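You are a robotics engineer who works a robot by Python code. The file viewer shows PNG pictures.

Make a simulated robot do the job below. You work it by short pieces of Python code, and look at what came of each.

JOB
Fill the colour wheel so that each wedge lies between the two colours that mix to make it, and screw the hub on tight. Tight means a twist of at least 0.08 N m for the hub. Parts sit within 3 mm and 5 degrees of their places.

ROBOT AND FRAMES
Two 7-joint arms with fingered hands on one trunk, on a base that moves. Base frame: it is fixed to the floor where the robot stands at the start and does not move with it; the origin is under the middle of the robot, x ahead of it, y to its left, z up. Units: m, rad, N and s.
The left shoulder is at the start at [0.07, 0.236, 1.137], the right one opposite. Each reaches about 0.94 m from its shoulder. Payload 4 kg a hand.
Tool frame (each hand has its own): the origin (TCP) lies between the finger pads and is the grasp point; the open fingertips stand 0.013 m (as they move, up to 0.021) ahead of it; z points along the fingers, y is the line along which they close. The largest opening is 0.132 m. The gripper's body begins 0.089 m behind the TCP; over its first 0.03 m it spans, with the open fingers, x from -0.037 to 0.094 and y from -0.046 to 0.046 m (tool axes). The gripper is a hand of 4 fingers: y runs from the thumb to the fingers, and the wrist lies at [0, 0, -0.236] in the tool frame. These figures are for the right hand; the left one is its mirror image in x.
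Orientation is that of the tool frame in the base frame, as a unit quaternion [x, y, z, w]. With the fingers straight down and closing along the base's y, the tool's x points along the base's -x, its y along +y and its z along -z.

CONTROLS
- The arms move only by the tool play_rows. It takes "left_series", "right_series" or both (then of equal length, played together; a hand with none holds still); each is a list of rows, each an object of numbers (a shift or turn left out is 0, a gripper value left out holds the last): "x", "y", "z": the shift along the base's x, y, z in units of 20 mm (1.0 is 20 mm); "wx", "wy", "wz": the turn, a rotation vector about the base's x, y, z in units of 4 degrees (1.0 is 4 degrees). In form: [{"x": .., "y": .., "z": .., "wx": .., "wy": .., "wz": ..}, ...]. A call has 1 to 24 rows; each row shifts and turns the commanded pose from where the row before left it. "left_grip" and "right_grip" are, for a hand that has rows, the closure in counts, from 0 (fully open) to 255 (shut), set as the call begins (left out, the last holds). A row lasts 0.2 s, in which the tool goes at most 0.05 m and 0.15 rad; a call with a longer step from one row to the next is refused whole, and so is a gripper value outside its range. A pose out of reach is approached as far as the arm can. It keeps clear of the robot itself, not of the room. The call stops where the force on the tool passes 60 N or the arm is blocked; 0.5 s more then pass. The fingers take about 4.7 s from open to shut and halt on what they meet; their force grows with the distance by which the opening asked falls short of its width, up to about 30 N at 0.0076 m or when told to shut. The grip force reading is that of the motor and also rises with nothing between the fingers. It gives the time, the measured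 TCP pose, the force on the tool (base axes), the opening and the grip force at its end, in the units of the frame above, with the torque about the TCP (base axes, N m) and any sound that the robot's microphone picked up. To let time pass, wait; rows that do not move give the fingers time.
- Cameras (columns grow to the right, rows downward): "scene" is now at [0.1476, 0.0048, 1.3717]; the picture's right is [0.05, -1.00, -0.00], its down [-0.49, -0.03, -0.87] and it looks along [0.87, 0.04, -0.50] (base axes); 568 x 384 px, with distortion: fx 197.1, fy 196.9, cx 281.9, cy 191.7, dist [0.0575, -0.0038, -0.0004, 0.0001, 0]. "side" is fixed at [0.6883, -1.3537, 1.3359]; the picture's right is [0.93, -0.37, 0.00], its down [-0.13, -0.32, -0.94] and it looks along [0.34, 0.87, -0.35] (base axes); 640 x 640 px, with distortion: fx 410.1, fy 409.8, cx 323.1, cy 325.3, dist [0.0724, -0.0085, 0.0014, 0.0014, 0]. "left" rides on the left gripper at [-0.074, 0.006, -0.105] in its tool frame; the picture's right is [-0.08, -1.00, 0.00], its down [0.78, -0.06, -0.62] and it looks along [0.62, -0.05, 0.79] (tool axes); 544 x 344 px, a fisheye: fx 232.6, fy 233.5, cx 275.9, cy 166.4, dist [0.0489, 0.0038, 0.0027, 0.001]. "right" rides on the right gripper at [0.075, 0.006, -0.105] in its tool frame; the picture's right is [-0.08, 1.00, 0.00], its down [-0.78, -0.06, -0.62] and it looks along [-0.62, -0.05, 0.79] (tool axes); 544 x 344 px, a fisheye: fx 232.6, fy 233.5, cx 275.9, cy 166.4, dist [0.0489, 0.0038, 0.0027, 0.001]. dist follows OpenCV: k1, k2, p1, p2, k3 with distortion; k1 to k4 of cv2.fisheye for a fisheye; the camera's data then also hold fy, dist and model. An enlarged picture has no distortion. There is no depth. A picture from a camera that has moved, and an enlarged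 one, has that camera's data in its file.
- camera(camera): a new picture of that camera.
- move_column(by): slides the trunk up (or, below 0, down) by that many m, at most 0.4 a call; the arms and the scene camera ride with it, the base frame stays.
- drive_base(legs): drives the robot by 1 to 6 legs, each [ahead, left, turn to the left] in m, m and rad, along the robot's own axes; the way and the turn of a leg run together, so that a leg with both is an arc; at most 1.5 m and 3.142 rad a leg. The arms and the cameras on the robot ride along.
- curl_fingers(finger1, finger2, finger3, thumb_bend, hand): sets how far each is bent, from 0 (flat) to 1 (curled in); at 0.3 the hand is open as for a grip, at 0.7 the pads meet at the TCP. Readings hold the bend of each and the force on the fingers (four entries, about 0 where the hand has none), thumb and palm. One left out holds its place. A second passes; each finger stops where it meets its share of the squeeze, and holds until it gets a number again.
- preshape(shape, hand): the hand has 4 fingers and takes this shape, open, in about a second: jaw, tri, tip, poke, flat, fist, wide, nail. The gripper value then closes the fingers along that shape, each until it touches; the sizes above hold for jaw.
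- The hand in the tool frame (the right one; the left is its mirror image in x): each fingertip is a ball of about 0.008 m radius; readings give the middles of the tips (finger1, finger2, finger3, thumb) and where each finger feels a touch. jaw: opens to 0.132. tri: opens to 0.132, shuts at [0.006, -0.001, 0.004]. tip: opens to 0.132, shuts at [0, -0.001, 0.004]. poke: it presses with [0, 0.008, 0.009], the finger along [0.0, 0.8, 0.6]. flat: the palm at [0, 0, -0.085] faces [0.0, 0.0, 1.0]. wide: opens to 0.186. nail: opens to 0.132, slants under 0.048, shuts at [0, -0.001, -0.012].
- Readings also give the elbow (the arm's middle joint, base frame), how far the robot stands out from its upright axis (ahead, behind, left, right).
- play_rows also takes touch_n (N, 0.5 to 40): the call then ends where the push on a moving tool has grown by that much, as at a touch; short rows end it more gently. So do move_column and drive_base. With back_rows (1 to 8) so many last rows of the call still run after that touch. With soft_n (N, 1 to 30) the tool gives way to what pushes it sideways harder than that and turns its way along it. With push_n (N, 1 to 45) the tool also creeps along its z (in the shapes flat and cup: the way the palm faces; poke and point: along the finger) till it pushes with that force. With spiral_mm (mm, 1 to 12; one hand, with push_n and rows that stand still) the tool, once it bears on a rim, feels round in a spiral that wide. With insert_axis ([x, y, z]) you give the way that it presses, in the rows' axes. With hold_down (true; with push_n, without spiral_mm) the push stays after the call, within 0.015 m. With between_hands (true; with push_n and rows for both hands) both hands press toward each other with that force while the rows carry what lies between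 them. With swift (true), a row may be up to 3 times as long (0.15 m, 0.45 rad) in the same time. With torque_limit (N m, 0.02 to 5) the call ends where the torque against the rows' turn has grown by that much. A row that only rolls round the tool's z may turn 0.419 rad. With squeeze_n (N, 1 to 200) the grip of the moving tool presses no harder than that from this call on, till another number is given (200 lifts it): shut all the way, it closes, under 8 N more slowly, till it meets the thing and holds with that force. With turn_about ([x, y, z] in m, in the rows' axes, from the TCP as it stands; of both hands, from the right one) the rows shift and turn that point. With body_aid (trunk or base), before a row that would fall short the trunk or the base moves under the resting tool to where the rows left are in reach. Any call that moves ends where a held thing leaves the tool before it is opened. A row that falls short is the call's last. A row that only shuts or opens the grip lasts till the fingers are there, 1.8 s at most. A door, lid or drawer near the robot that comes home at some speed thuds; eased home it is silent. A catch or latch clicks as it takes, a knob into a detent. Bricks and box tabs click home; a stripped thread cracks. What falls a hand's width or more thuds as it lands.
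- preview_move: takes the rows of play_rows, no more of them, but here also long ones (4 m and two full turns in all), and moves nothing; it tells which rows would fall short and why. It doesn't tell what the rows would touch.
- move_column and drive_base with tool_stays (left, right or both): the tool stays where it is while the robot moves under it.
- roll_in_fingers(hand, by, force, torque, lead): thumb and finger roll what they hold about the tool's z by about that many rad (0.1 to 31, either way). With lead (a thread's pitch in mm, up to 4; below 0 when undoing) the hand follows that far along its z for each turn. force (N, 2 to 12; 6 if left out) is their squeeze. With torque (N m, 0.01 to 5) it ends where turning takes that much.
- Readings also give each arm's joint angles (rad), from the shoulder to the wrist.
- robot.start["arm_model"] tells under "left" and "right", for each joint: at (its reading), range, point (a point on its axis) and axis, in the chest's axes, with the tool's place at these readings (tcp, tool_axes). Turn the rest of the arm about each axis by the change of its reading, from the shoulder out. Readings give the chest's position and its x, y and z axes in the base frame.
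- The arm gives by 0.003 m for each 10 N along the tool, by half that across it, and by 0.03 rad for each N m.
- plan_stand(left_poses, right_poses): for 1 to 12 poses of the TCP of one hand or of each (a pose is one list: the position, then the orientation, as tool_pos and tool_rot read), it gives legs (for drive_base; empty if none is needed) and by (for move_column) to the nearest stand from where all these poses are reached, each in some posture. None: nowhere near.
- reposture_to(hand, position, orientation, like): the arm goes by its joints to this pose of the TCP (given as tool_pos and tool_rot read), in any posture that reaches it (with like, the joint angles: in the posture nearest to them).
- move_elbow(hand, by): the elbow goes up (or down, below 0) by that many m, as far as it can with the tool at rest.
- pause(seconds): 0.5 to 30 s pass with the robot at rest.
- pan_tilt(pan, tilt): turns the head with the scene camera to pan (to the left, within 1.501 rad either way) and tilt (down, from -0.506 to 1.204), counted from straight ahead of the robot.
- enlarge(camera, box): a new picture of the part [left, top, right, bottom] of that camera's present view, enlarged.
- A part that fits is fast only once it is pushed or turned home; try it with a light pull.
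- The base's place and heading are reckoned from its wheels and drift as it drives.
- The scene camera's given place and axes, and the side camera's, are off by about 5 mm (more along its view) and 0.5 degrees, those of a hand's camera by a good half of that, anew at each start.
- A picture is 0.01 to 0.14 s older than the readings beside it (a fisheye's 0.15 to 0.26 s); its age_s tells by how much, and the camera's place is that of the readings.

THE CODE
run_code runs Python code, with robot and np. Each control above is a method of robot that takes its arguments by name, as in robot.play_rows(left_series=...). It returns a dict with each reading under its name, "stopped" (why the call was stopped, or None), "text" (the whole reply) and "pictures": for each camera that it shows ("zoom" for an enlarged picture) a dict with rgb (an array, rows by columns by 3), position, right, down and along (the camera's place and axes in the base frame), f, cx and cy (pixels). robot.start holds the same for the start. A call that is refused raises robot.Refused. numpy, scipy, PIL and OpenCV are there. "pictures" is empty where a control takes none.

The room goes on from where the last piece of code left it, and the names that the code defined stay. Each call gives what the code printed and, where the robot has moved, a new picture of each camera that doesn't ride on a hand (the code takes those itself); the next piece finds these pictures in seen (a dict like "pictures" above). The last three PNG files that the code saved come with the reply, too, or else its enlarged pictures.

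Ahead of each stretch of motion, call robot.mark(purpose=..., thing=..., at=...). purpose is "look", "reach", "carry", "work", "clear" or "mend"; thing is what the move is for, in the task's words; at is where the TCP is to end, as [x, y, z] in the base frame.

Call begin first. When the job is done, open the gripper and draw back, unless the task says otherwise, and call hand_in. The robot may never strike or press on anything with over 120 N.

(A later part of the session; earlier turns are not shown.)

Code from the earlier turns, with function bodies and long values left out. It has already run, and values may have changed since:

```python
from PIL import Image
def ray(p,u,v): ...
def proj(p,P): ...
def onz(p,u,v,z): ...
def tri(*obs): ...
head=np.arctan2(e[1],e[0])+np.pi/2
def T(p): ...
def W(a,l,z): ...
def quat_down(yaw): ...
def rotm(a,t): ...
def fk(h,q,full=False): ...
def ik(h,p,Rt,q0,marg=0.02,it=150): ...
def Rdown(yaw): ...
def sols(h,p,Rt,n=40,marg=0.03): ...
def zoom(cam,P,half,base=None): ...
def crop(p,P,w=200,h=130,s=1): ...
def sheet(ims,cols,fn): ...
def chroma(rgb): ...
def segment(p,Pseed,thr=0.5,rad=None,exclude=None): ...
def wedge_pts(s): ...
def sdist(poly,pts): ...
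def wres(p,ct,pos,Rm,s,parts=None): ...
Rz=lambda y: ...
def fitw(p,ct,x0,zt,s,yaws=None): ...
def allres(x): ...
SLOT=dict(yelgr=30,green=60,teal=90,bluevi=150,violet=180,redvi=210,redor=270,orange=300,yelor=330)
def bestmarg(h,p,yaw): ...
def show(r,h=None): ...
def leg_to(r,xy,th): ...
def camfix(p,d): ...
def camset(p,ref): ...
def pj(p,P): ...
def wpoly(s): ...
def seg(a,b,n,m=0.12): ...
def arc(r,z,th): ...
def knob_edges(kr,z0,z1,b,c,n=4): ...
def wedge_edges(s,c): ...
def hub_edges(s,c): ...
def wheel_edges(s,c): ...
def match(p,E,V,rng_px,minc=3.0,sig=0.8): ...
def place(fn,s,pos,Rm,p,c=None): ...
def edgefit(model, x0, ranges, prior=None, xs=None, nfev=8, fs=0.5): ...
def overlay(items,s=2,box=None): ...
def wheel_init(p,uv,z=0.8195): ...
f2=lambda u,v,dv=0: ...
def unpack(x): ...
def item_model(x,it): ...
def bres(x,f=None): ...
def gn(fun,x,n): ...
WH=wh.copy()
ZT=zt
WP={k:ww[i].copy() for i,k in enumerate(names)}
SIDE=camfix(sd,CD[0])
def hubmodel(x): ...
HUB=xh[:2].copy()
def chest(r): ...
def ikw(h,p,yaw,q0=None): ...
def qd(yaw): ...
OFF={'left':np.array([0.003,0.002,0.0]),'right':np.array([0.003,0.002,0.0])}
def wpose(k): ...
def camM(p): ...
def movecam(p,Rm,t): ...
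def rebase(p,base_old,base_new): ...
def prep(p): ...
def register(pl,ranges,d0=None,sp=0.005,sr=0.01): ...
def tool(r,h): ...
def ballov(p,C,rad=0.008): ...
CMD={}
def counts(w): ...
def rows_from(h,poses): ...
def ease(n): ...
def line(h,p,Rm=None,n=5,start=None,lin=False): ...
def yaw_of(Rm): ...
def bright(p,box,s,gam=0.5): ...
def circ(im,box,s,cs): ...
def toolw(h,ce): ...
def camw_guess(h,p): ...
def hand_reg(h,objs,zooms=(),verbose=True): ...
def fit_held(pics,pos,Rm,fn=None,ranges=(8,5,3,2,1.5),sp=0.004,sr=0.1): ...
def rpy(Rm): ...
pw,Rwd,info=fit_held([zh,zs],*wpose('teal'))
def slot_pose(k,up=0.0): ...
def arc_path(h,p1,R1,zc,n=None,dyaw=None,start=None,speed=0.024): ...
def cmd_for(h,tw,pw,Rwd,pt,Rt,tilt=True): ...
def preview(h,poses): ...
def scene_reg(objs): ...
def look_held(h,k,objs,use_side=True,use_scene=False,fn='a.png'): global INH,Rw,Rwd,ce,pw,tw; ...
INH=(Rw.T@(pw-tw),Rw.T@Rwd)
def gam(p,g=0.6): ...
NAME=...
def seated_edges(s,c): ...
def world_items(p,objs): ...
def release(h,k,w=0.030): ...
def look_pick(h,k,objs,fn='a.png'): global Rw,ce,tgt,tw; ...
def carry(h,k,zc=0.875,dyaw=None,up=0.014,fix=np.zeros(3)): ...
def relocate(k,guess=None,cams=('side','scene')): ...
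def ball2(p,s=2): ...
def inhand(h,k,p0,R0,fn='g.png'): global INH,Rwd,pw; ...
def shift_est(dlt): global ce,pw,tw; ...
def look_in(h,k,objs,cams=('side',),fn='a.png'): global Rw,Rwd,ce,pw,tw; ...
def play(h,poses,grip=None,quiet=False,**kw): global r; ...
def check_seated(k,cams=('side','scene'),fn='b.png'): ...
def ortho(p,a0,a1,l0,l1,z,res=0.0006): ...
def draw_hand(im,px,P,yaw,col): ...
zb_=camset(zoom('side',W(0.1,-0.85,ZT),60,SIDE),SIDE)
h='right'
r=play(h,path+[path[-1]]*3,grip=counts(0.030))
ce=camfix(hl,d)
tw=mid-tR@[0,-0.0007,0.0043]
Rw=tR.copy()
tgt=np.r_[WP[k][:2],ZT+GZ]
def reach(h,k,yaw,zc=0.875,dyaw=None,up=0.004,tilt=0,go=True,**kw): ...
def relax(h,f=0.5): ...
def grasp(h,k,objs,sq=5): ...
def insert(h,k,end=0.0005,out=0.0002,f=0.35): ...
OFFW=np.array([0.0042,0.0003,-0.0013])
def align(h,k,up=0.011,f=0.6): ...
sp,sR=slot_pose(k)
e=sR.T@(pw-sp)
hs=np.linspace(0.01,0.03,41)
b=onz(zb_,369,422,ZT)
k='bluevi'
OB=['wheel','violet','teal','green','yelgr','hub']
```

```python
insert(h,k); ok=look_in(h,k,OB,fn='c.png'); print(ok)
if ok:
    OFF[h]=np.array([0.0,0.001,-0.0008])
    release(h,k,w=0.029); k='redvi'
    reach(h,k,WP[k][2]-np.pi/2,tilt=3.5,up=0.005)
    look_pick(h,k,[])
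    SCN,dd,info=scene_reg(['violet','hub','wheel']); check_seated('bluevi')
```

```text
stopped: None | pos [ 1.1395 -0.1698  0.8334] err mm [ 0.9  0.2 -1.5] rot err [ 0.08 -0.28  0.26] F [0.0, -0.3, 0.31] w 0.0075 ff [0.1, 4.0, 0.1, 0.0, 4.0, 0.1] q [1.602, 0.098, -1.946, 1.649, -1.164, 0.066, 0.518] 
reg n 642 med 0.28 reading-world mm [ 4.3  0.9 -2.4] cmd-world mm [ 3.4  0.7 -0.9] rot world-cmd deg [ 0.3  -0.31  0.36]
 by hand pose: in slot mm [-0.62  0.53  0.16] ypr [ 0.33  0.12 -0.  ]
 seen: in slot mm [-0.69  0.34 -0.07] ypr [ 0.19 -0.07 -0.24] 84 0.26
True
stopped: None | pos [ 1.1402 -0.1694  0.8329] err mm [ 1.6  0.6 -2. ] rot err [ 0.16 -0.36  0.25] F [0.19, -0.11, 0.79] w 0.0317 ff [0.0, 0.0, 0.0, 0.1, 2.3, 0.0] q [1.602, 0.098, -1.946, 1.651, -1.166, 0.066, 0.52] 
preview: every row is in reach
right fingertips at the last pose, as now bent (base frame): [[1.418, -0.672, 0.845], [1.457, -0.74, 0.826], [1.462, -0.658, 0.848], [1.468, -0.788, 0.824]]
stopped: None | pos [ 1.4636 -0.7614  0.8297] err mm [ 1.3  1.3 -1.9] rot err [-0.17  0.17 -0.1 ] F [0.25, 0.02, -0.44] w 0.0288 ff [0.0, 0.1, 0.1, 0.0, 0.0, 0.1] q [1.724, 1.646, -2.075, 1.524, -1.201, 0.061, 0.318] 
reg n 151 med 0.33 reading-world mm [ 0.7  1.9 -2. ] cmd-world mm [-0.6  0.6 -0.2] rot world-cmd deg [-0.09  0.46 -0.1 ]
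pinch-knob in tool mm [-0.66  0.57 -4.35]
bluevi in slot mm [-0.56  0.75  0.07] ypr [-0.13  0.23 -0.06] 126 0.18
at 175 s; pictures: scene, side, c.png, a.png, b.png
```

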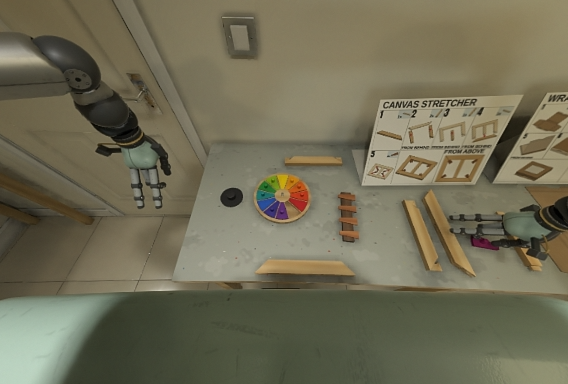

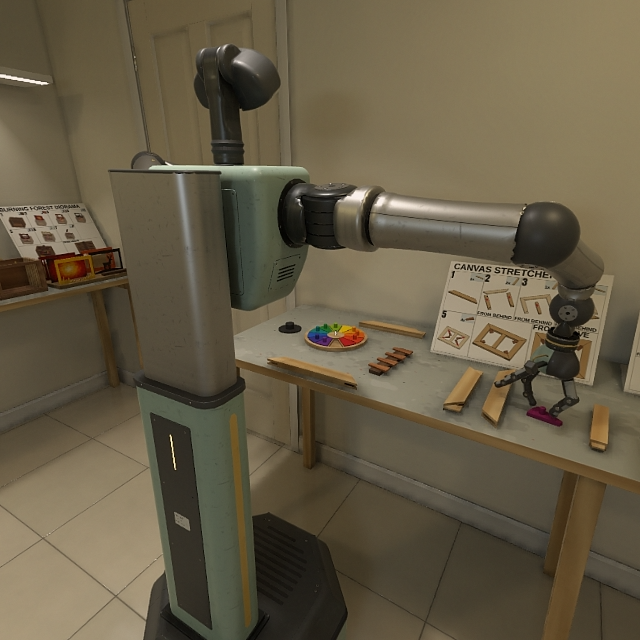

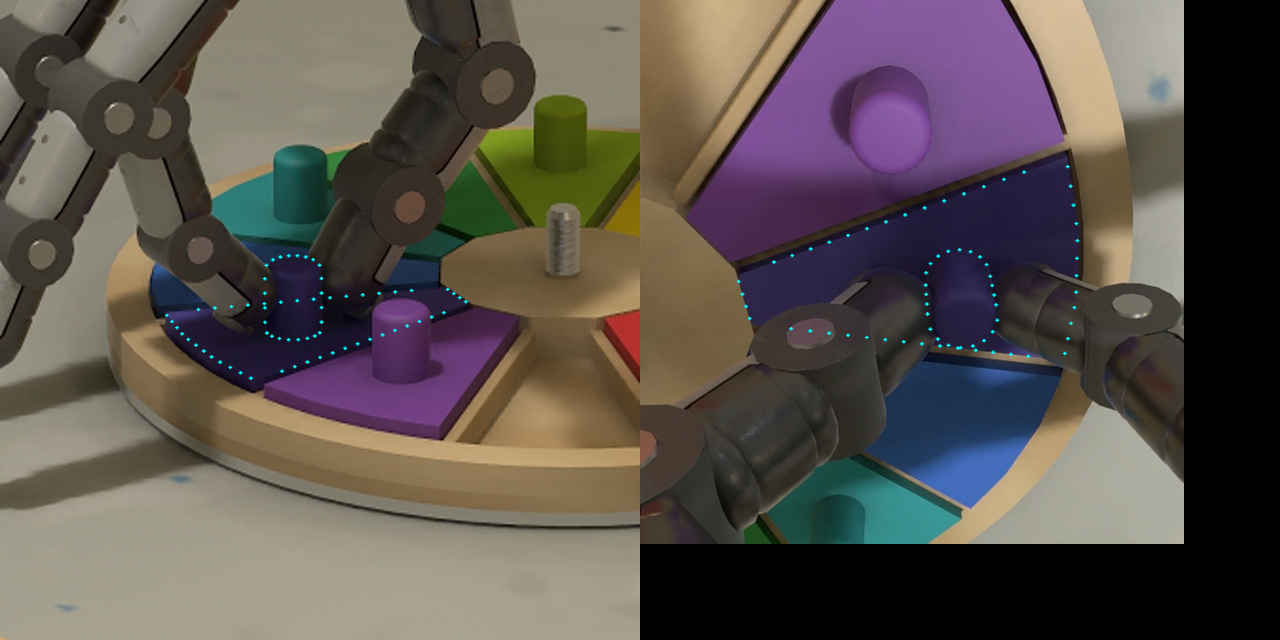

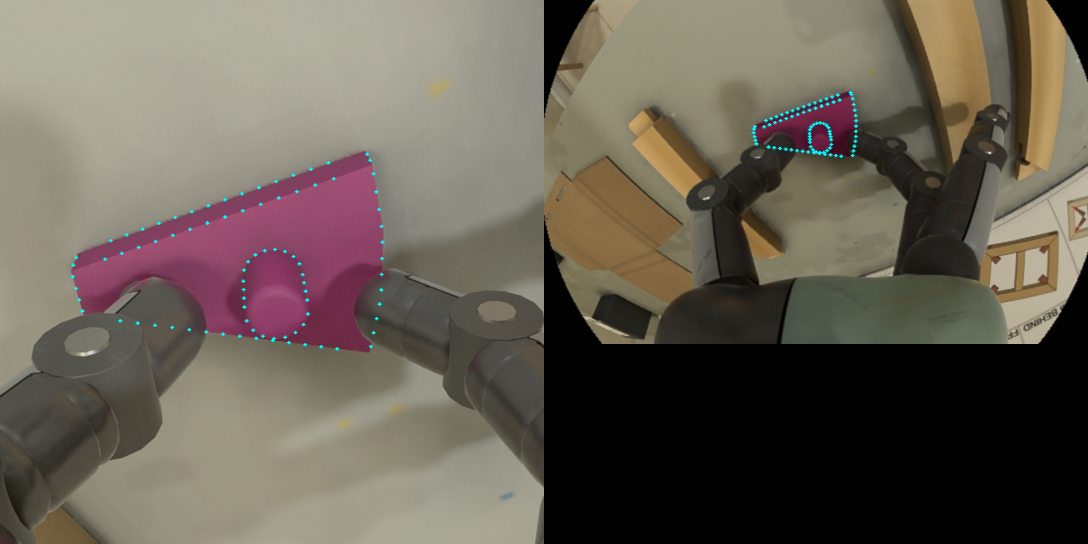

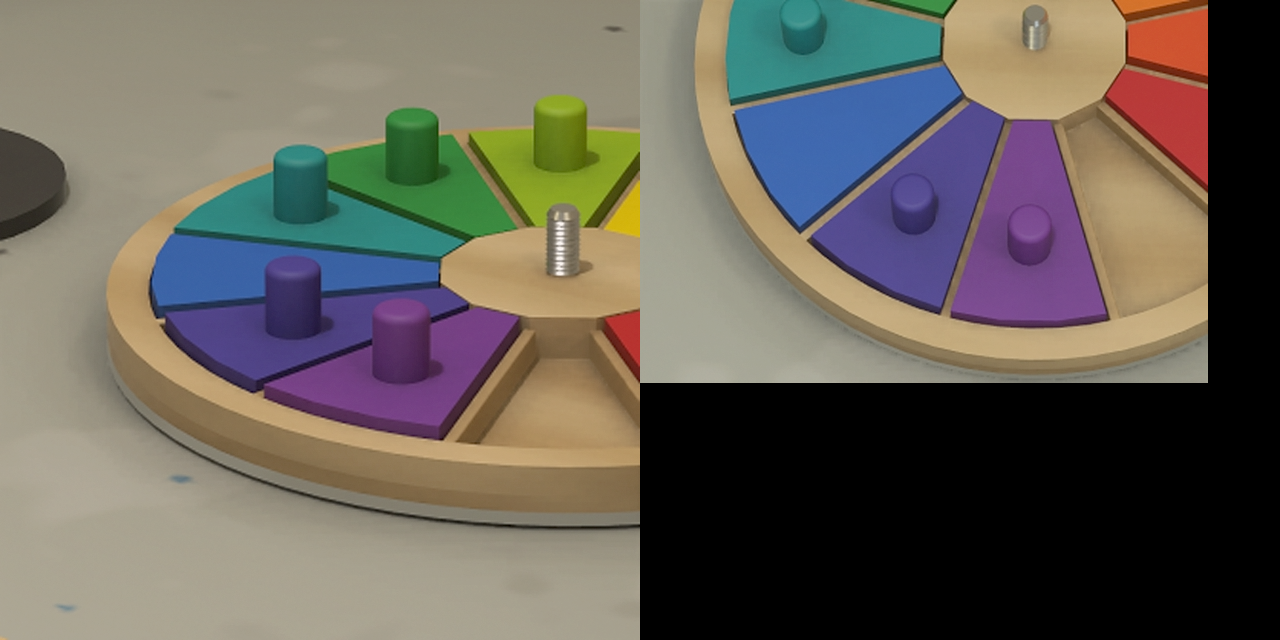

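```python
OFF[h]=np.array([-0.0002,0.0008,-0.0008])
grasp(h,k,[],sq=4)
OFF[h]=OFFW.copy()
pc,Rc=cmd_for(h,tw,pw,Rwd,*slot_pose(k,0.0135)); pc=pc+relax(h,1.0)
robot.mark(purpose='carry',thing=NAME[k],at=(pc-[0,0,0.0135]).round(4).tolist())
dlt=np.array([0,0,0.036]); play(h,line(h,CMD[h][0]+dlt,n=4)); shift_est(dlt); kx,info=inhand(h,k,pw,Rwd,fn=None)
assert r['stopped'] is None and abs(kx[0])<1.2
_e=ease
ease=lambda n:(lambda t:0.68*t+0.32*(3*t**2-2*t**3))(np.arange(1,n+1)/n)
path=arc_path(h,pc+[0,0,0.006],Rc,0.877,n=21); ease=_e
path+=[(pc,Rc)]*3
print(max(np.linalg.norm([a['wx'],a['wy'],a['wz']]) for a in rows_from(h,path))*np.radians(4)); print([(p-pc).round(3) for p,_ in path[-8:]])
o=preview(h,path)
```

```text
reg n 151 med 0.28 reading-world mm [ 0.9  2.1 -1.5] cmd-world mm [ 1.5 -0.2 -0.3] rot world-cmd deg [-0.21  0.4  -0.15]
pinch-knob in tool mm [1.66 1.2  0.29]
reg n 150 med 0.26 reading-world mm [ 1.2 -0.3 -2. ] cmd-world mm [ 1.4 -0.6 -0.3] rot world-cmd deg [-0.23  0.29 -0.18]
pinch-knob in tool mm [0.61 0.97 0.13]
reg n 149 med 0.25 reading-world mm [ 1.1 -0.5 -2.2] cmd-world mm [ 1.2 -0.7 -0.7] rot world-cmd deg [-0.22  0.29 -0.17]
pinch-knob in tool mm [ 0.14  0.59 -0.34]
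stopped: None | pos [ 1.4633 -0.7634  0.8253] err mm [ 0.1  0.5 -1.7] rot err [-0.27 -0.07 -0.12] F [0.12, -0.21, 1.34] w 0.0062 ff [0.0, 4.7, 0.1, 0.1, 5.0, 0.0] q [1.714, 1.641, -2.082, 1.515, -1.185, 0.066, 0.316] 
 knob(19mm) in tool [0.66 0.93 4.85] ypr change [ 0.29 -0.66 -0.03] 69 0.23 touch [None, [0.0012, 0.007, 0.0052], None, [-0.0001, -0.0067, 0.0063]] [0.09, 0.67, 0.07, 0.69] 179.5
stopped: None | pos [ 1.4636 -0.7637  0.8609] err mm [ 0.4  0.2 -2.1] rot err [-0.16  0.06 -0.1 ] F [0.7, 0.5, -0.5] w 0.0062 ff [0.1, 4.2, 0.0, 0.0, 4.5, 0.1] q [1.751, 1.682, -1.983, 1.55, -1.319, 0.042, 0.307] 
 knob(19mm) in tool [0.88 0.86 4.74] ypr change [ 0.13  0.71 -1.08] 62 0.18 touch [None, [0.0011, 0.0074, 0.0046], None, [0.0014, -0.0062, 0.0045]] [0.13, 0.67, 0.09, 0.68] 180.7
0.1407811056922891
[array([ 0.043, -0.082,  0.029]), array([ 0.03 , -0.058,  0.027]), array([ 0.018, -0.035,  0.024]), array([ 0.008, -0.014,  0.019]), array([ 0.   , -0.   ,  0.006]), array([0., 0., 0.]), array([0., 0., 0.]), array([0., 0., 0.])]
preview: every row is in reach
right fingertips at the last pose, as now bent (base frame): [[1.167, -0.319, 0.853], [1.177, -0.239, 0.841], [1.124, -0.303, 0.856], [1.188, -0.215, 0.841]]
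at 181 s; pictures: scene, side, a.png
```

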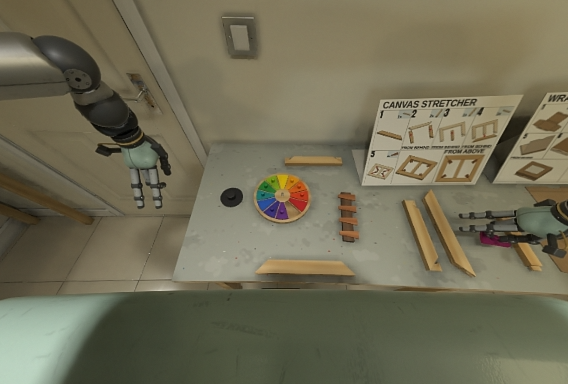

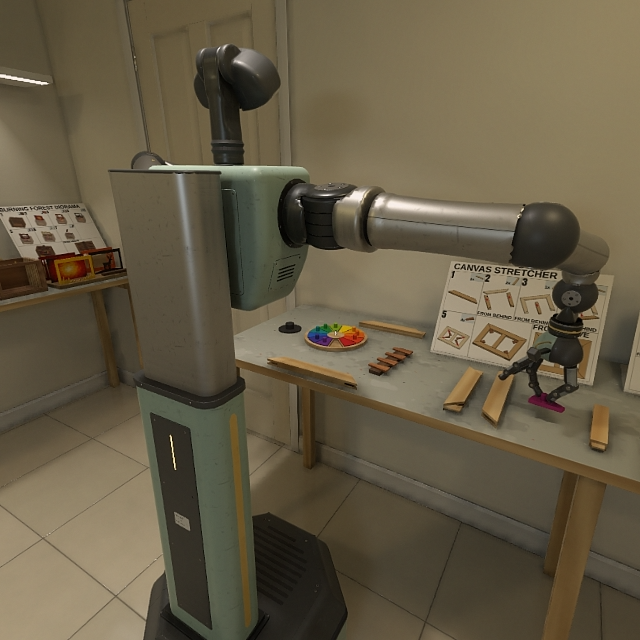

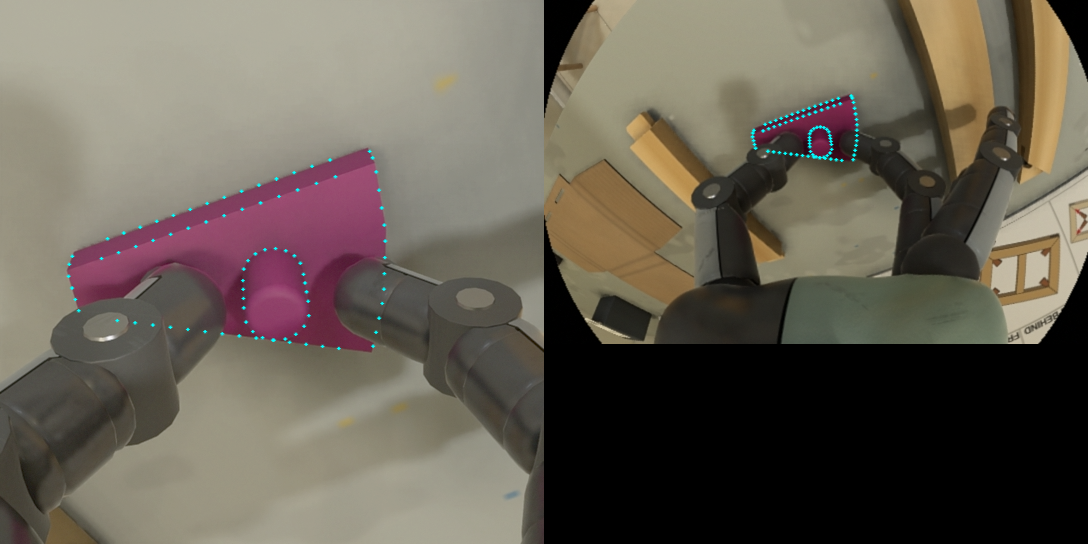

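```python
play(h,line(h,CMD[h][0]+[0,0,0.006],n=4),squeeze_n=2.5); shift_est(np.array([0,0,0.006])); kx,info=inhand(h,k,pw,Rwd,fn='a.png')
```

```text
stopped: None | pos [ 1.4635 -0.7629  0.8668] err mm [ 0.3  1.  -2.2] rot err [-0.16  0.06 -0.23] F [0.2, -0.3, 1.0] w 0.005 ff [0.1, 3.6, 0.1, 0.2, 3.8, 0.1] q [1.756, 1.684, -1.967, 1.553, -1.339, 0.038, 0.309] 
 knob(19mm) in tool [0.92 0.56 4.83] ypr change [ 0.12 -0.54 -0.08] 63 0.17 touch [None, [0.0012, 0.0074, 0.0061], None, [0.0008, -0.0061, 0.005]] [0.13, 0.67, 0.09, 0.69] 181.9
at 182 s; pictures: scene, side, a.png
```

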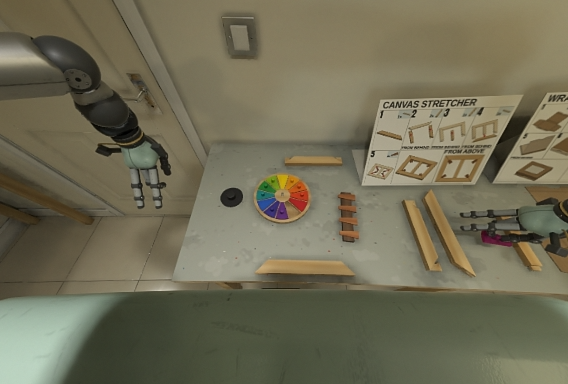

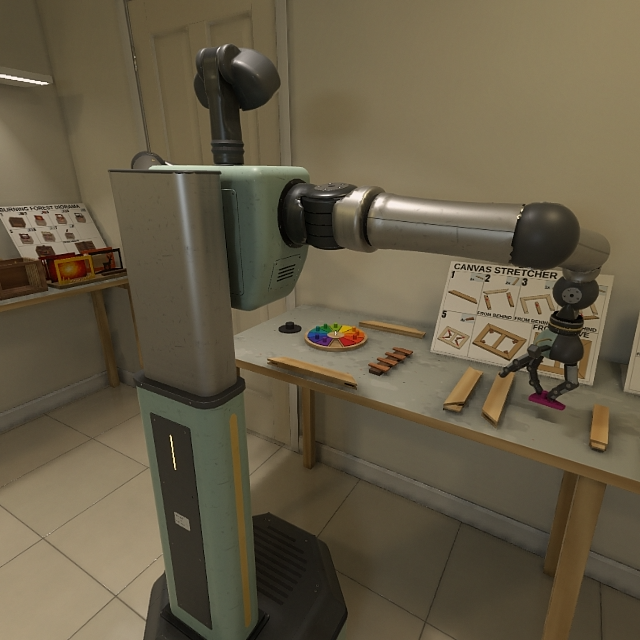

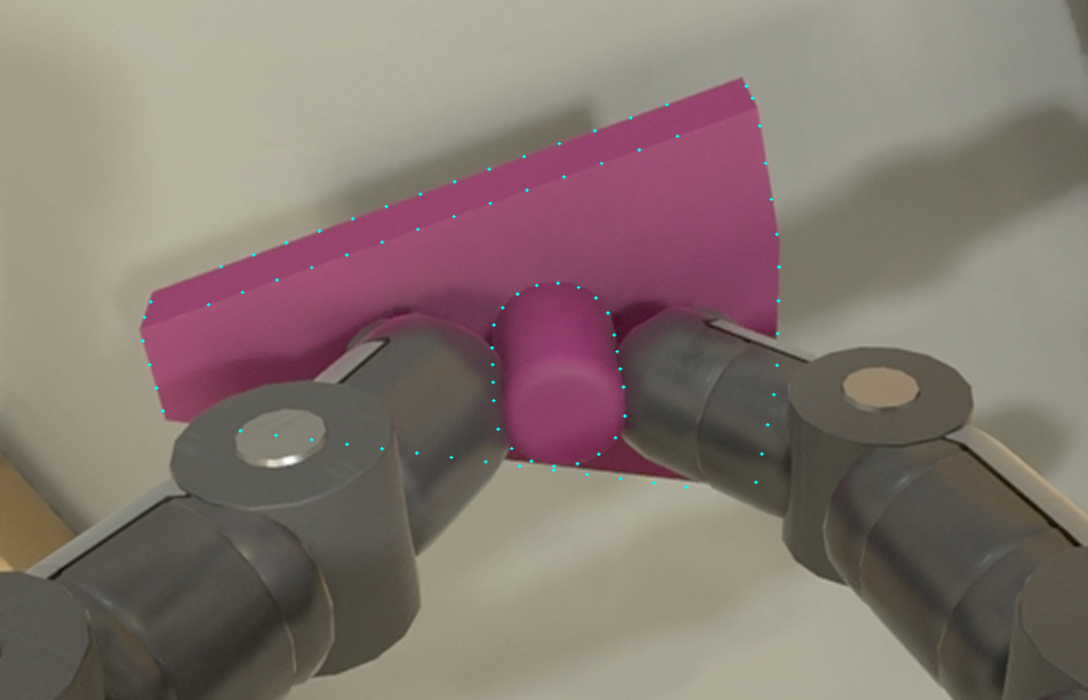

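```python
pc,Rc=cmd_for(h,tw,pw,Rwd,*slot_pose(k,0.0135)); pc=pc+relax(h,1.0)
ease=lambda n:(lambda t:0.68*t+0.32*(3*t**2-2*t**3))(np.arange(1,n+1)/n)
path=arc_path(h,pc+[0,0,0.008],Rc,0.875,n=21); ease=_e
path+=[(pc,Rc)]*3
mx=max(np.linalg.norm([a['wx'],a['wy'],a['wz']]) for a in rows_from(h,path))*np.radians(4); assert mx<0.149
play(h,path); assert r['stopped'] is None
SCN,dd,info=scene_reg(['teal','hub','wheel']); OB=['wheel','violet','redor','orange','yelor','bluevi']
look_held(h,k,OB,use_scene=False); print(r[h+'_touch'],(INH[0]+INH[1]@[0,0,0.019])*1000)
```

```text
stopped: None | pos [ 1.1827 -0.2268  0.8455] err mm [ 1.3  0.3 -2.2] rot err [ 0.35  0.12 -0.28] F [-0.1, -0.14, -0.29] w 0.0059 ff [0.0, 3.8, 0.1, 0.0, 3.9, 0.0] q [1.653, 0.229, -1.988, 1.803, -1.203, 0.019, -0.513] 
reg n 630 med 0.30 reading-world mm [ 4.8  0.7 -2.7] cmd-world mm [ 3.5  0.4 -0.5] rot world-cmd deg [ 0.38  0.15 -0.19]
 hand only: in slot mm [ 0.04  0.33 12.33] ypr [-0.27 -0.45 -0.24] 66 0.16
 all views: in slot mm [ 0.02  0.53 12.38] ypr [-0.25 -0.31  0.35] 107 0.31
[None, [0.0007, 0.0066, 0.0047], None, [0.0007, -0.0056, 0.0057]] [0.7244 0.6194 5.1534]
at 188 s; pictures: scene, side, a.png
```

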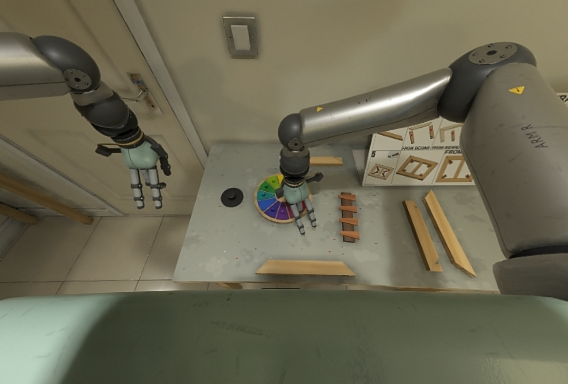

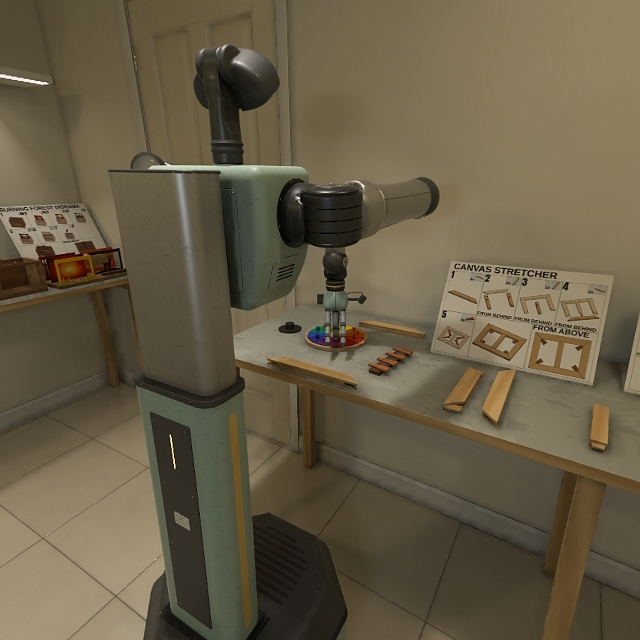

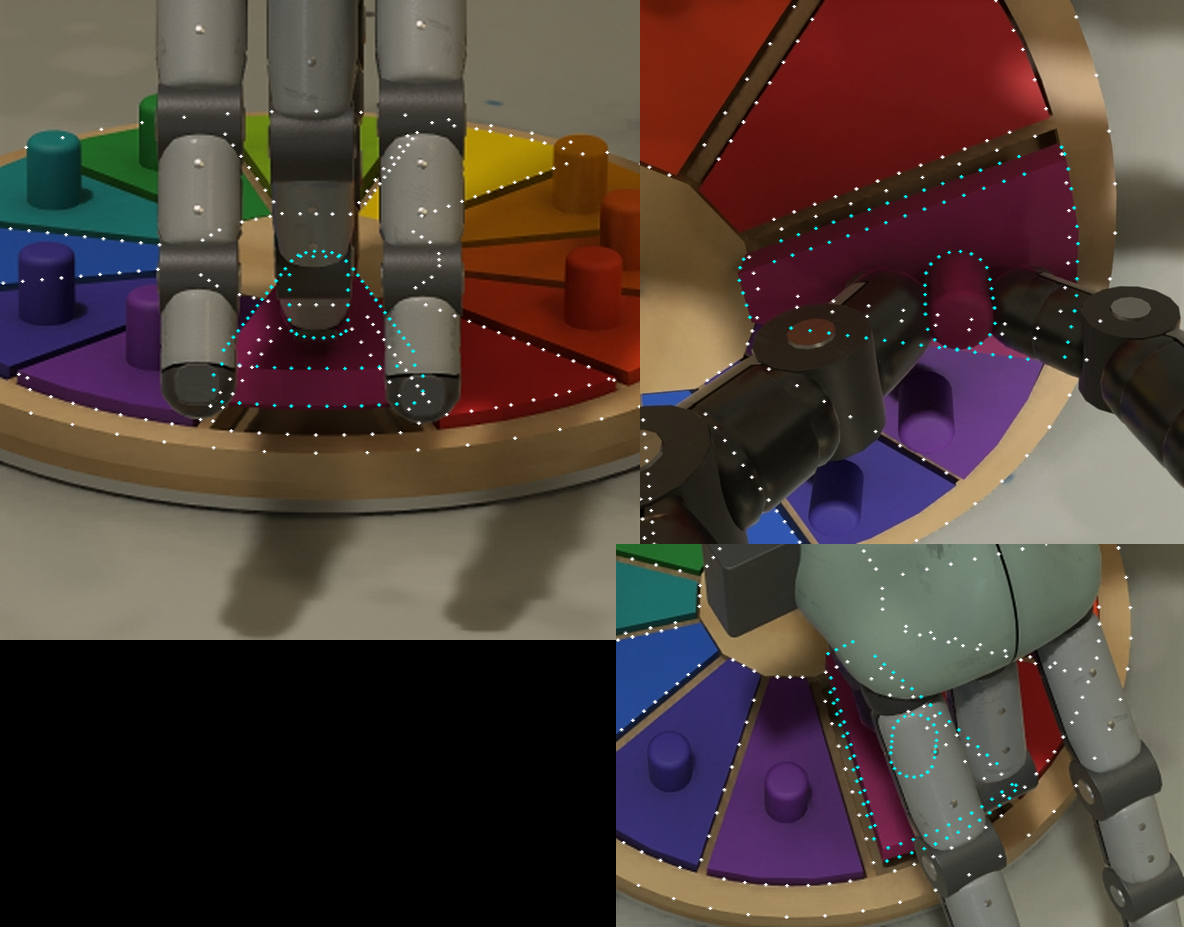

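```python
insert(h,k,end=0.0007,out=0.0003); ok=look_in(h,k,OB,fn='c.png'); print(ok)
```

```text
stopped: stopped in row 10 (right hand): the force on the tool changed by as much as was asked; the commanded pose now lies on the row's line, as far along as the tool got | pos [ 1.1819 -0.2277  0.8358] err mm [ 0.7 -0.4  0. ] rot err [-0.32 -0.14 -0.05] F [-0.2, 0.1, 0.4] w 0.0053 ff [0.1, 3.4, 0.1, 0.0, 3.2, 0.0] q [1.637, 0.225, -1.997, 1.792, -1.194, 0.007, -0.527] 
reg n 657 med 0.31 reading-world mm [ 3.3  0.3 -3.1] cmd-world mm [ 2.6  0.7 -3.1] rot world-cmd deg [-0.14 -0.08  0.05]
 by hand pose: in slot mm [0.2  1.36 3.08] ypr [ 0.23 -0.39  0.42]
 seen: in slot mm [0.29 0.48 2.99] ypr [-0.59  0.88 -2.35] 87 0.29
False
at 190 s; pictures: scene, side, c.png
```

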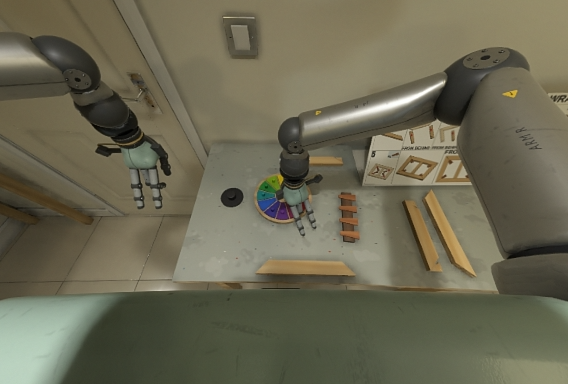

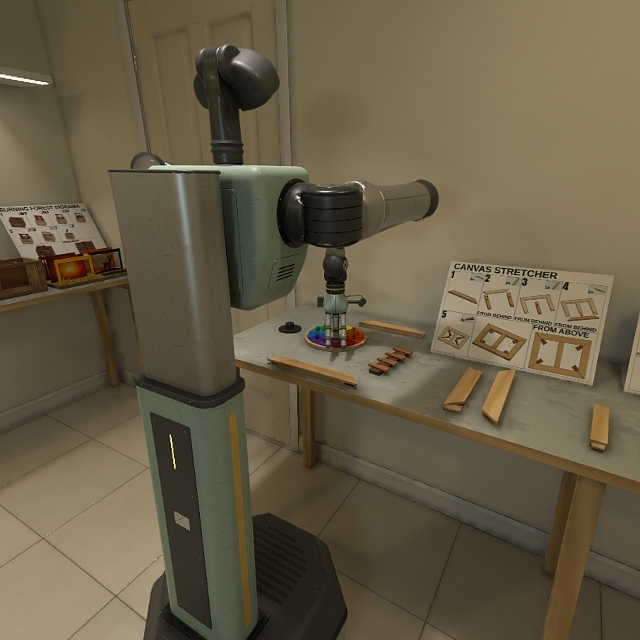

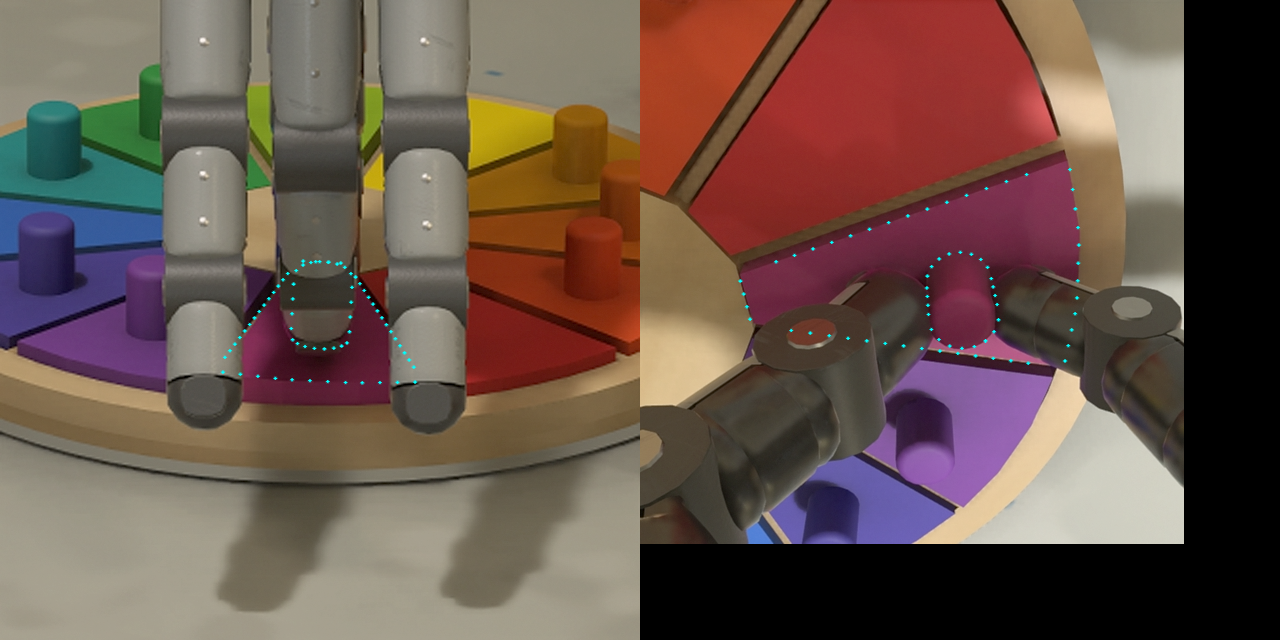

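```python
sp,sR=slot_pose(k)
path=line(h,CMD[h][0]+sR@[0,-0.0005,-0.0024],n=3,lin=True); play(h,path+[path[-1]]*2,touch_n=4)
ok=look_in(h,k,OB,fn='c.png'); print(ok)
```

```text
stopped: None | pos [ 1.1819 -0.2266  0.8349] err mm [1.2 0.5 1.5] rot err [-0.21 -0.16 -0.05] F [0.18, -0.21, -0.04] w 0.0053 ff [0.0, 3.3, 0.0, 0.1, 3.4, 0.0] q [1.634, 0.222, -1.998, 1.787, -1.192, 0.003, -0.527] 
reg n 650 med 0.29 reading-world mm [ 4.1  0.9 -2. ] cmd-world mm [ 3.   0.4 -3.5] rot world-cmd deg [-0.14 -0.08  0.05]
 by hand pose: in slot mm [0.1  0.45 1.04] ypr [ 0.23 -0.39  0.42]
 seen: in slot mm [-0.13  0.78  1.02] ypr [0.13 1.71 1.3 ] 92 0.38
True
at 191 s; pictures: scene, side, c.png
```

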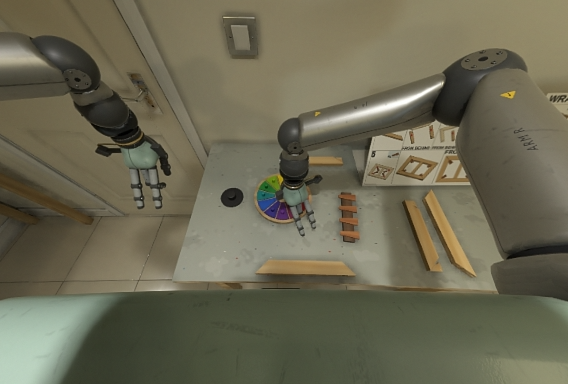

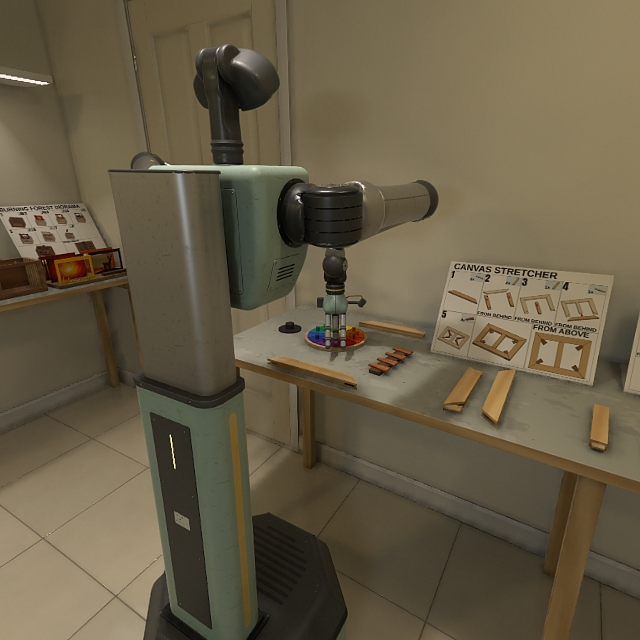

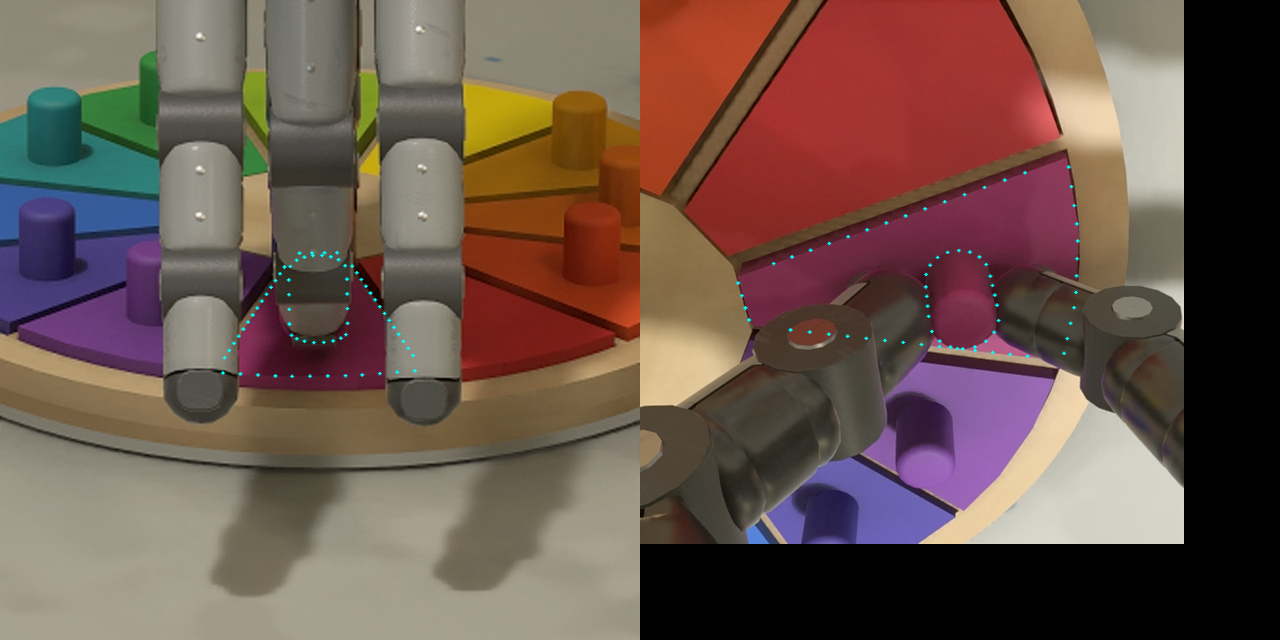

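```python
release(h,k,w=0.027)
pk=W(0.19,-0.68,0.93); path=arc_path(h,pk,Rdown(head+np.radians(110)),0.91); o=preview(h,path)
robot.mark(purpose='clear',thing=NAME[k],at=pk.round(4).tolist())
assert 'every row is in reach' in o['text']; play(h,path)
SCN,dd,info=scene_reg(['wheel','hub']); print(info)
for kk in SLOT: check_seated(kk,fn=None)
zc=zoom('scene',WH[:3],44,SCN); zs=camset(zoom('side',WH[:3]+[0,0,0.008],10,SIDE),SIDE)
Image.fromarray(zc['rgb']).resize((1136,768),Image.LANCZOS).save('a.png'); Image.fromarray(zs['rgb']).save('b.png')
print(pj(zs,[WH[:3]+[0,0,z] for z in (0,0.01,0.016,0.018)]))
```

```text
stopped: None | pos [ 1.1819 -0.2266  0.835 ] err mm [1.2 0.5 1.6] rot err [-0.21 -0.16 -0.05] F [-0.21, -0.1, -0.03] w 0.0264 ff [0.1, 0.0, 0.0, 0.1, 0.0, 0.0] q [1.634, 0.222, -1.998, 1.787, -1.192, 0.003, -0.527] 
preview: every row is in reach
right fingertips at the last pose, as now bent (base frame): [[1.305, -0.602, 0.943], [1.329, -0.522, 0.925], [1.266, -0.577, 0.943], [1.354, -0.485, 0.927]]
stopped: None | pos [ 1.3414 -0.5039  0.9316] err mm [0.4 0.1 1.6] rot err [-0.19  0.17 -0.05] F [0.1, 0.2, -0.8] w 0.0264 ff [0.1, 0.0, 0.1, 0.0, 0.0, 0.1] q [2.056, 1.22, -2.185, 2.196, -1.353, 0.042, -0.983] 
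{'n': 368, 'med': 0.1313602773900608, 'sd': array([0.0004, 0.0005, 0.0004, 0.0007, 0.0006, 0.0004])}
yelgr in slot mm [0.58 0.48 0.01] ypr [-0.2 -0.1 -0.2] 133 0.15
green in slot mm [ 0.8   0.3  -0.18] ypr [-0.2  -0.25  0.07] 129 0.15
teal in slot mm [ 0.49  0.03 -0.03] ypr [-0.28  0.13 -0.17] 127 0.14
bluevi in slot mm [-0.49  0.67  0.04] ypr [-0.1   0.09 -0.13] 129 0.17
violet in slot mm [-0.63 -0.45 -0.2 ] ypr [-0.2   0.34 -0.23] 130 0.27
redvi in slot mm [ 0.2   0.47 -0.04] ypr [-0.13  0.01  0.14] 131 0.25
redor in slot mm [ 0.28  0.32 -0.08] ypr [-0.27  0.17  0.14] 127 0.2
orange in slot mm [0.38 0.36 0.04] ypr [-0.07  0.1   0.16] 118 0.15
yelor in slot mm [0.58 0.26 0.03] ypr [0.06 0.08 0.14] 126 0.17
[[315.2446 347.8975]
 [315.6765 303.3631]
 [315.9367 276.5354]
 [316.0236 267.5748]]
at 197 s; pictures: scene, side, a.png, b.png
```

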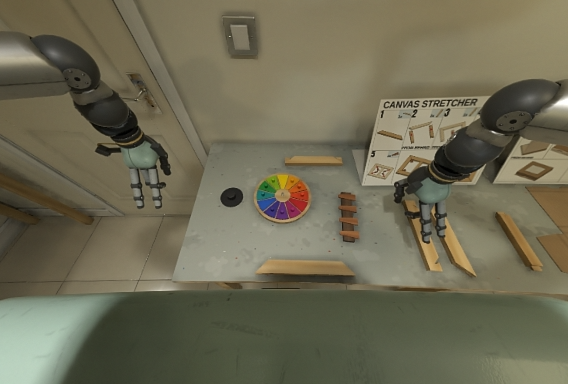

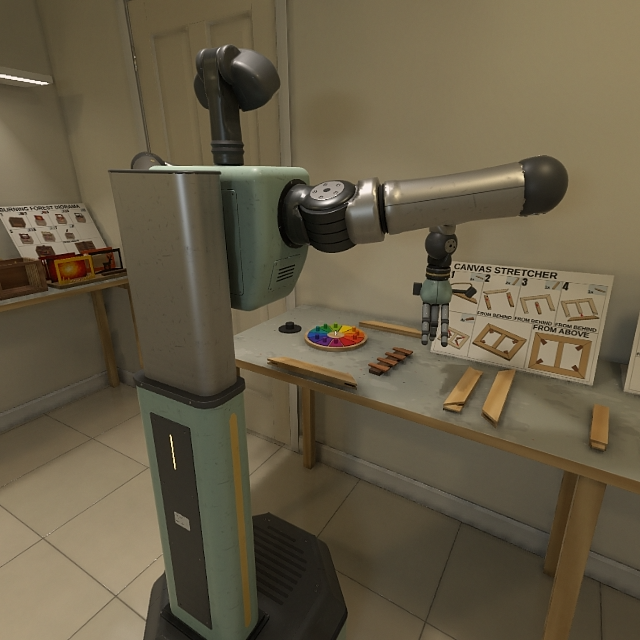

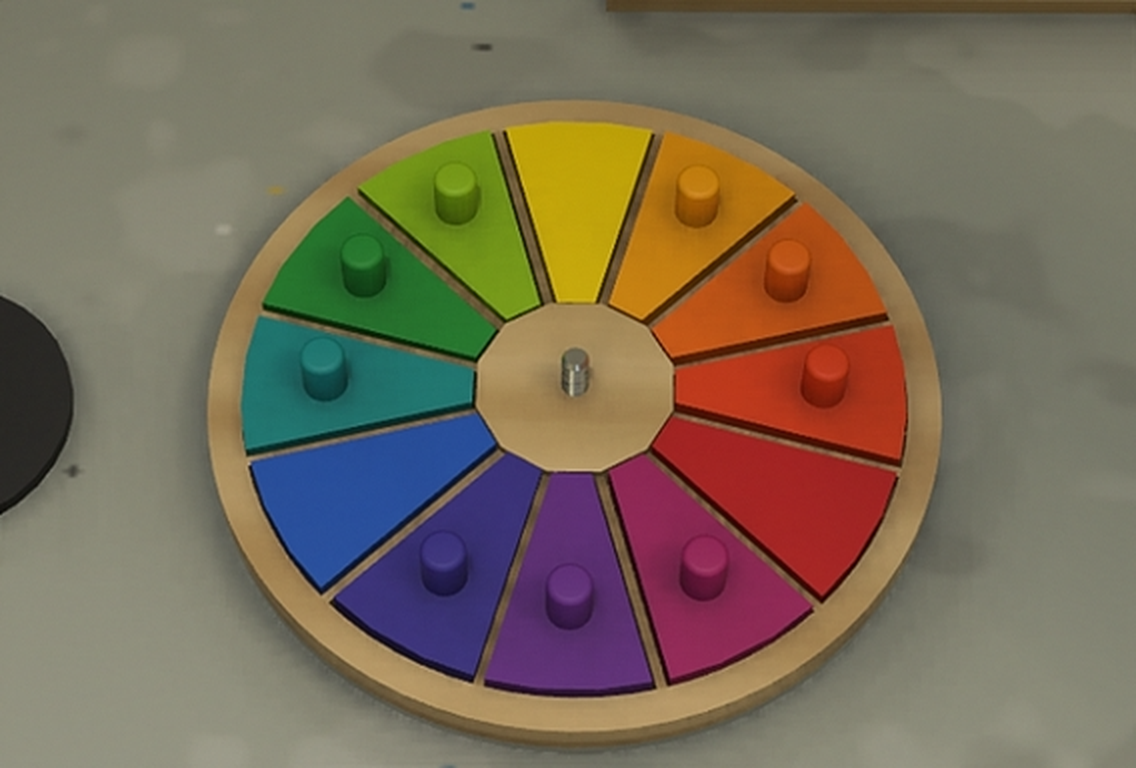

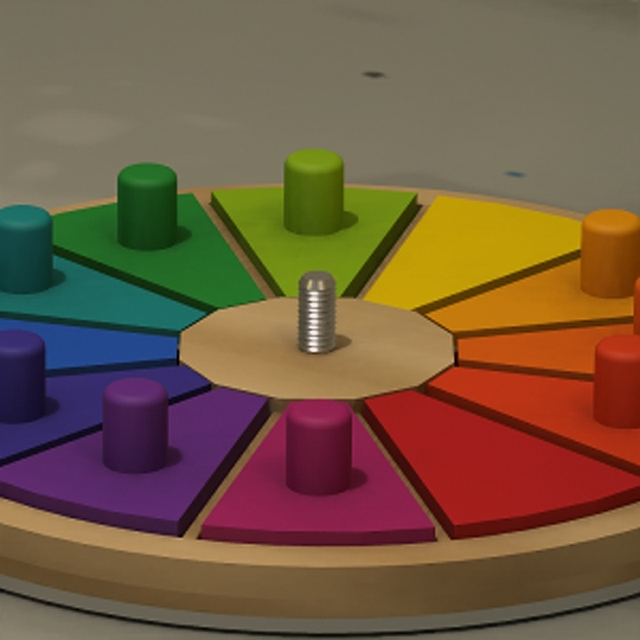

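```python
h='left'; OFF[h]=np.array([0.0047,0.0006,-0.0013]); HZ=0.0205
pg=np.r_[HUB,ZT+HZ]+OFF[h]
robot.mark(purpose='reach',thing='hub',at=pg.round(4).tolist())
p0,R0=CMD[h]; path=[]; n=20; dy=np.radians(85)
for s in ease(n):
    u=min(1,s/0.72); u=np.sin(u*np.pi/2); zs_=1-np.cos(s*np.pi/2)
    path.append((np.r_[p0[:2]+(pg[:2]-p0[:2])*u,p0[2]+(pg[2]+0.004-p0[2])*zs_],Rz(dy*u)@R0))
path+=[path[-1]]*2; o=preview(h,path); print([(p-pg).round(3) for p,_ in path[8::2]])
assert 'every row is in reach' in o['text']
r=robot.preshape(shape='jaw',hand=h)
play(h,path,grip=counts(0.048),squeeze_n=12); print(r[h+'_fingertips'])
def look_hub(objs,fn='a.png'):
    global ce,tw,Rw,tgt
    tgt=np.r_[HUB,ZT+HZ]
    ce,tw,Rw,pl=hand_reg(h,['hub']+objs,[(tgt-[0,0,0.012],100,['hub'])]); print('pinch-knob in tool mm',(Rw.T@(tw-tgt)*1000).round(2))
    sheet([overlay(world_items(gam(pl[1][0]),pl[1][1]),1),overlay(world_items(*pl[0]),1)],2,fn)
look_hub(['wheel','teal','green','bluevi','violet'])
```

```text
preview: every row is in reach
left fingertips at the last pose, as now bent (base frame): [[1.128, -0.108, 0.839], [1.104, -0.028, 0.821], [1.166, -0.083, 0.839], [1.08, 0.01, 0.822]]
[array([-0.022,  0.023,  0.1  ]), array([-0.007,  0.007,  0.082]), array([-0.   ,  0.   ,  0.061]), array([0.  , 0.  , 0.04]), array([0.   , 0.   , 0.022]), array([0.   , 0.   , 0.008]), array([0.   , 0.   , 0.004])]
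Traceback (most recent call last):
  File "code64", line 12, in <module>
    play(h,path,grip=counts(0.048),squeeze_n=12); print(r[h+'_fingertips'])
    ~~~~^^^^^^^^^^^^^^^^^^^^^^^^^^^^^^^^^^^^^^^^
  File "code36", line 7, in play
    r=robot.play_rows(**a,**kw); tp,tR=tool(r,h)
Refused: row 5 steps farther than a row can; nothing moved
at 198 s; pictures: scene, side
```

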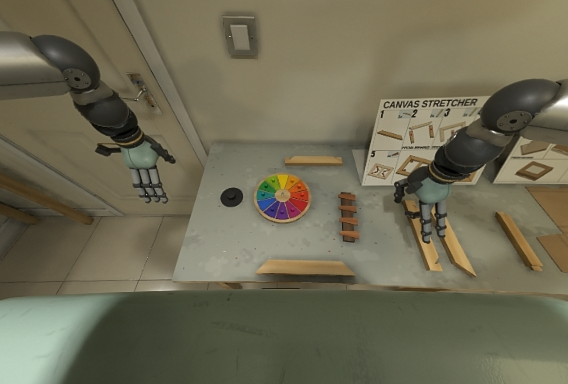

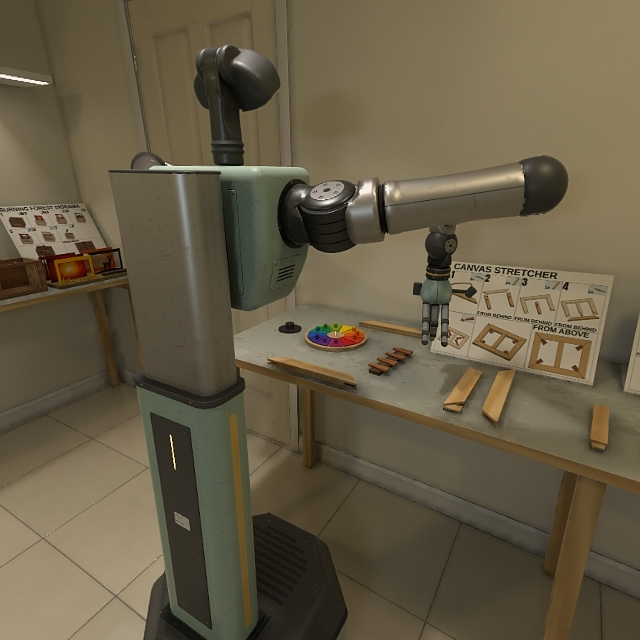

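```python
path=[]
for s in ease(n):
    u=np.sin(min(1,s/0.75)*np.pi/2); zs_=1-np.cos(s*np.pi/2)
    path.append((np.r_[p0[:2]+(pg[:2]-p0[:2])*u,p0[2]+(pg[2]+0.004-p0[2])*zs_],Rz(dy*min(1,s/0.88))@R0))
path+=[path[-1]]*2
play(h,path,grip=counts(0.048),squeeze_n=12); print(r[h+'_fingertips'])
def look_hub(objs,fn='a.png'):
    global ce,tw,Rw,tgt
    tgt=np.r_[HUB,ZT+HZ]
    ce,tw,Rw,pl=hand_reg(h,['hub']+objs,[(tgt-[0,0,0.012],100,['hub'])]); print('pinch-knob in tool mm',(Rw.T@(tw-tgt)*1000).round(2))
    sheet([overlay(world_items(gam(pl[1][0]),pl[1][1]),1),overlay(world_items(*pl[0]),1)],2,fn)
look_hub(['wheel','teal','green','bluevi','violet'])
```

```text
stopped: None | pos [ 1.0922 -0.0096  0.8244] err mm [-2.4  0.5 -2.3] rot err [0.22 0.06 0.1 ] F [-0.09, -0.11, -0.22] w 0.0481 ff [0.0, 0.0, 0.0, 0.0, 0.0, 0.0] q [1.613, 0.611, -2.009, 1.763, -1.155, -0.049, 1.045] 
[[-0.022, 0.0317, 0.0054], [-0.0004, 0.0317, 0.0049], [0.023, 0.0312, 0.0047], [-0.0004, -0.0338, 0.0037]]
reg n 514 med 0.28 reading-world mm [ 4.4  0.3 -2.7] cmd-world mm [ 6.8 -0.2 -0.4] rot world-cmd deg [ 0.26 -0.16  0.44]
pinch-knob in tool mm [-1.31 -1.77 -3.11]
at 204 s; pictures: scene, side, a.png
```

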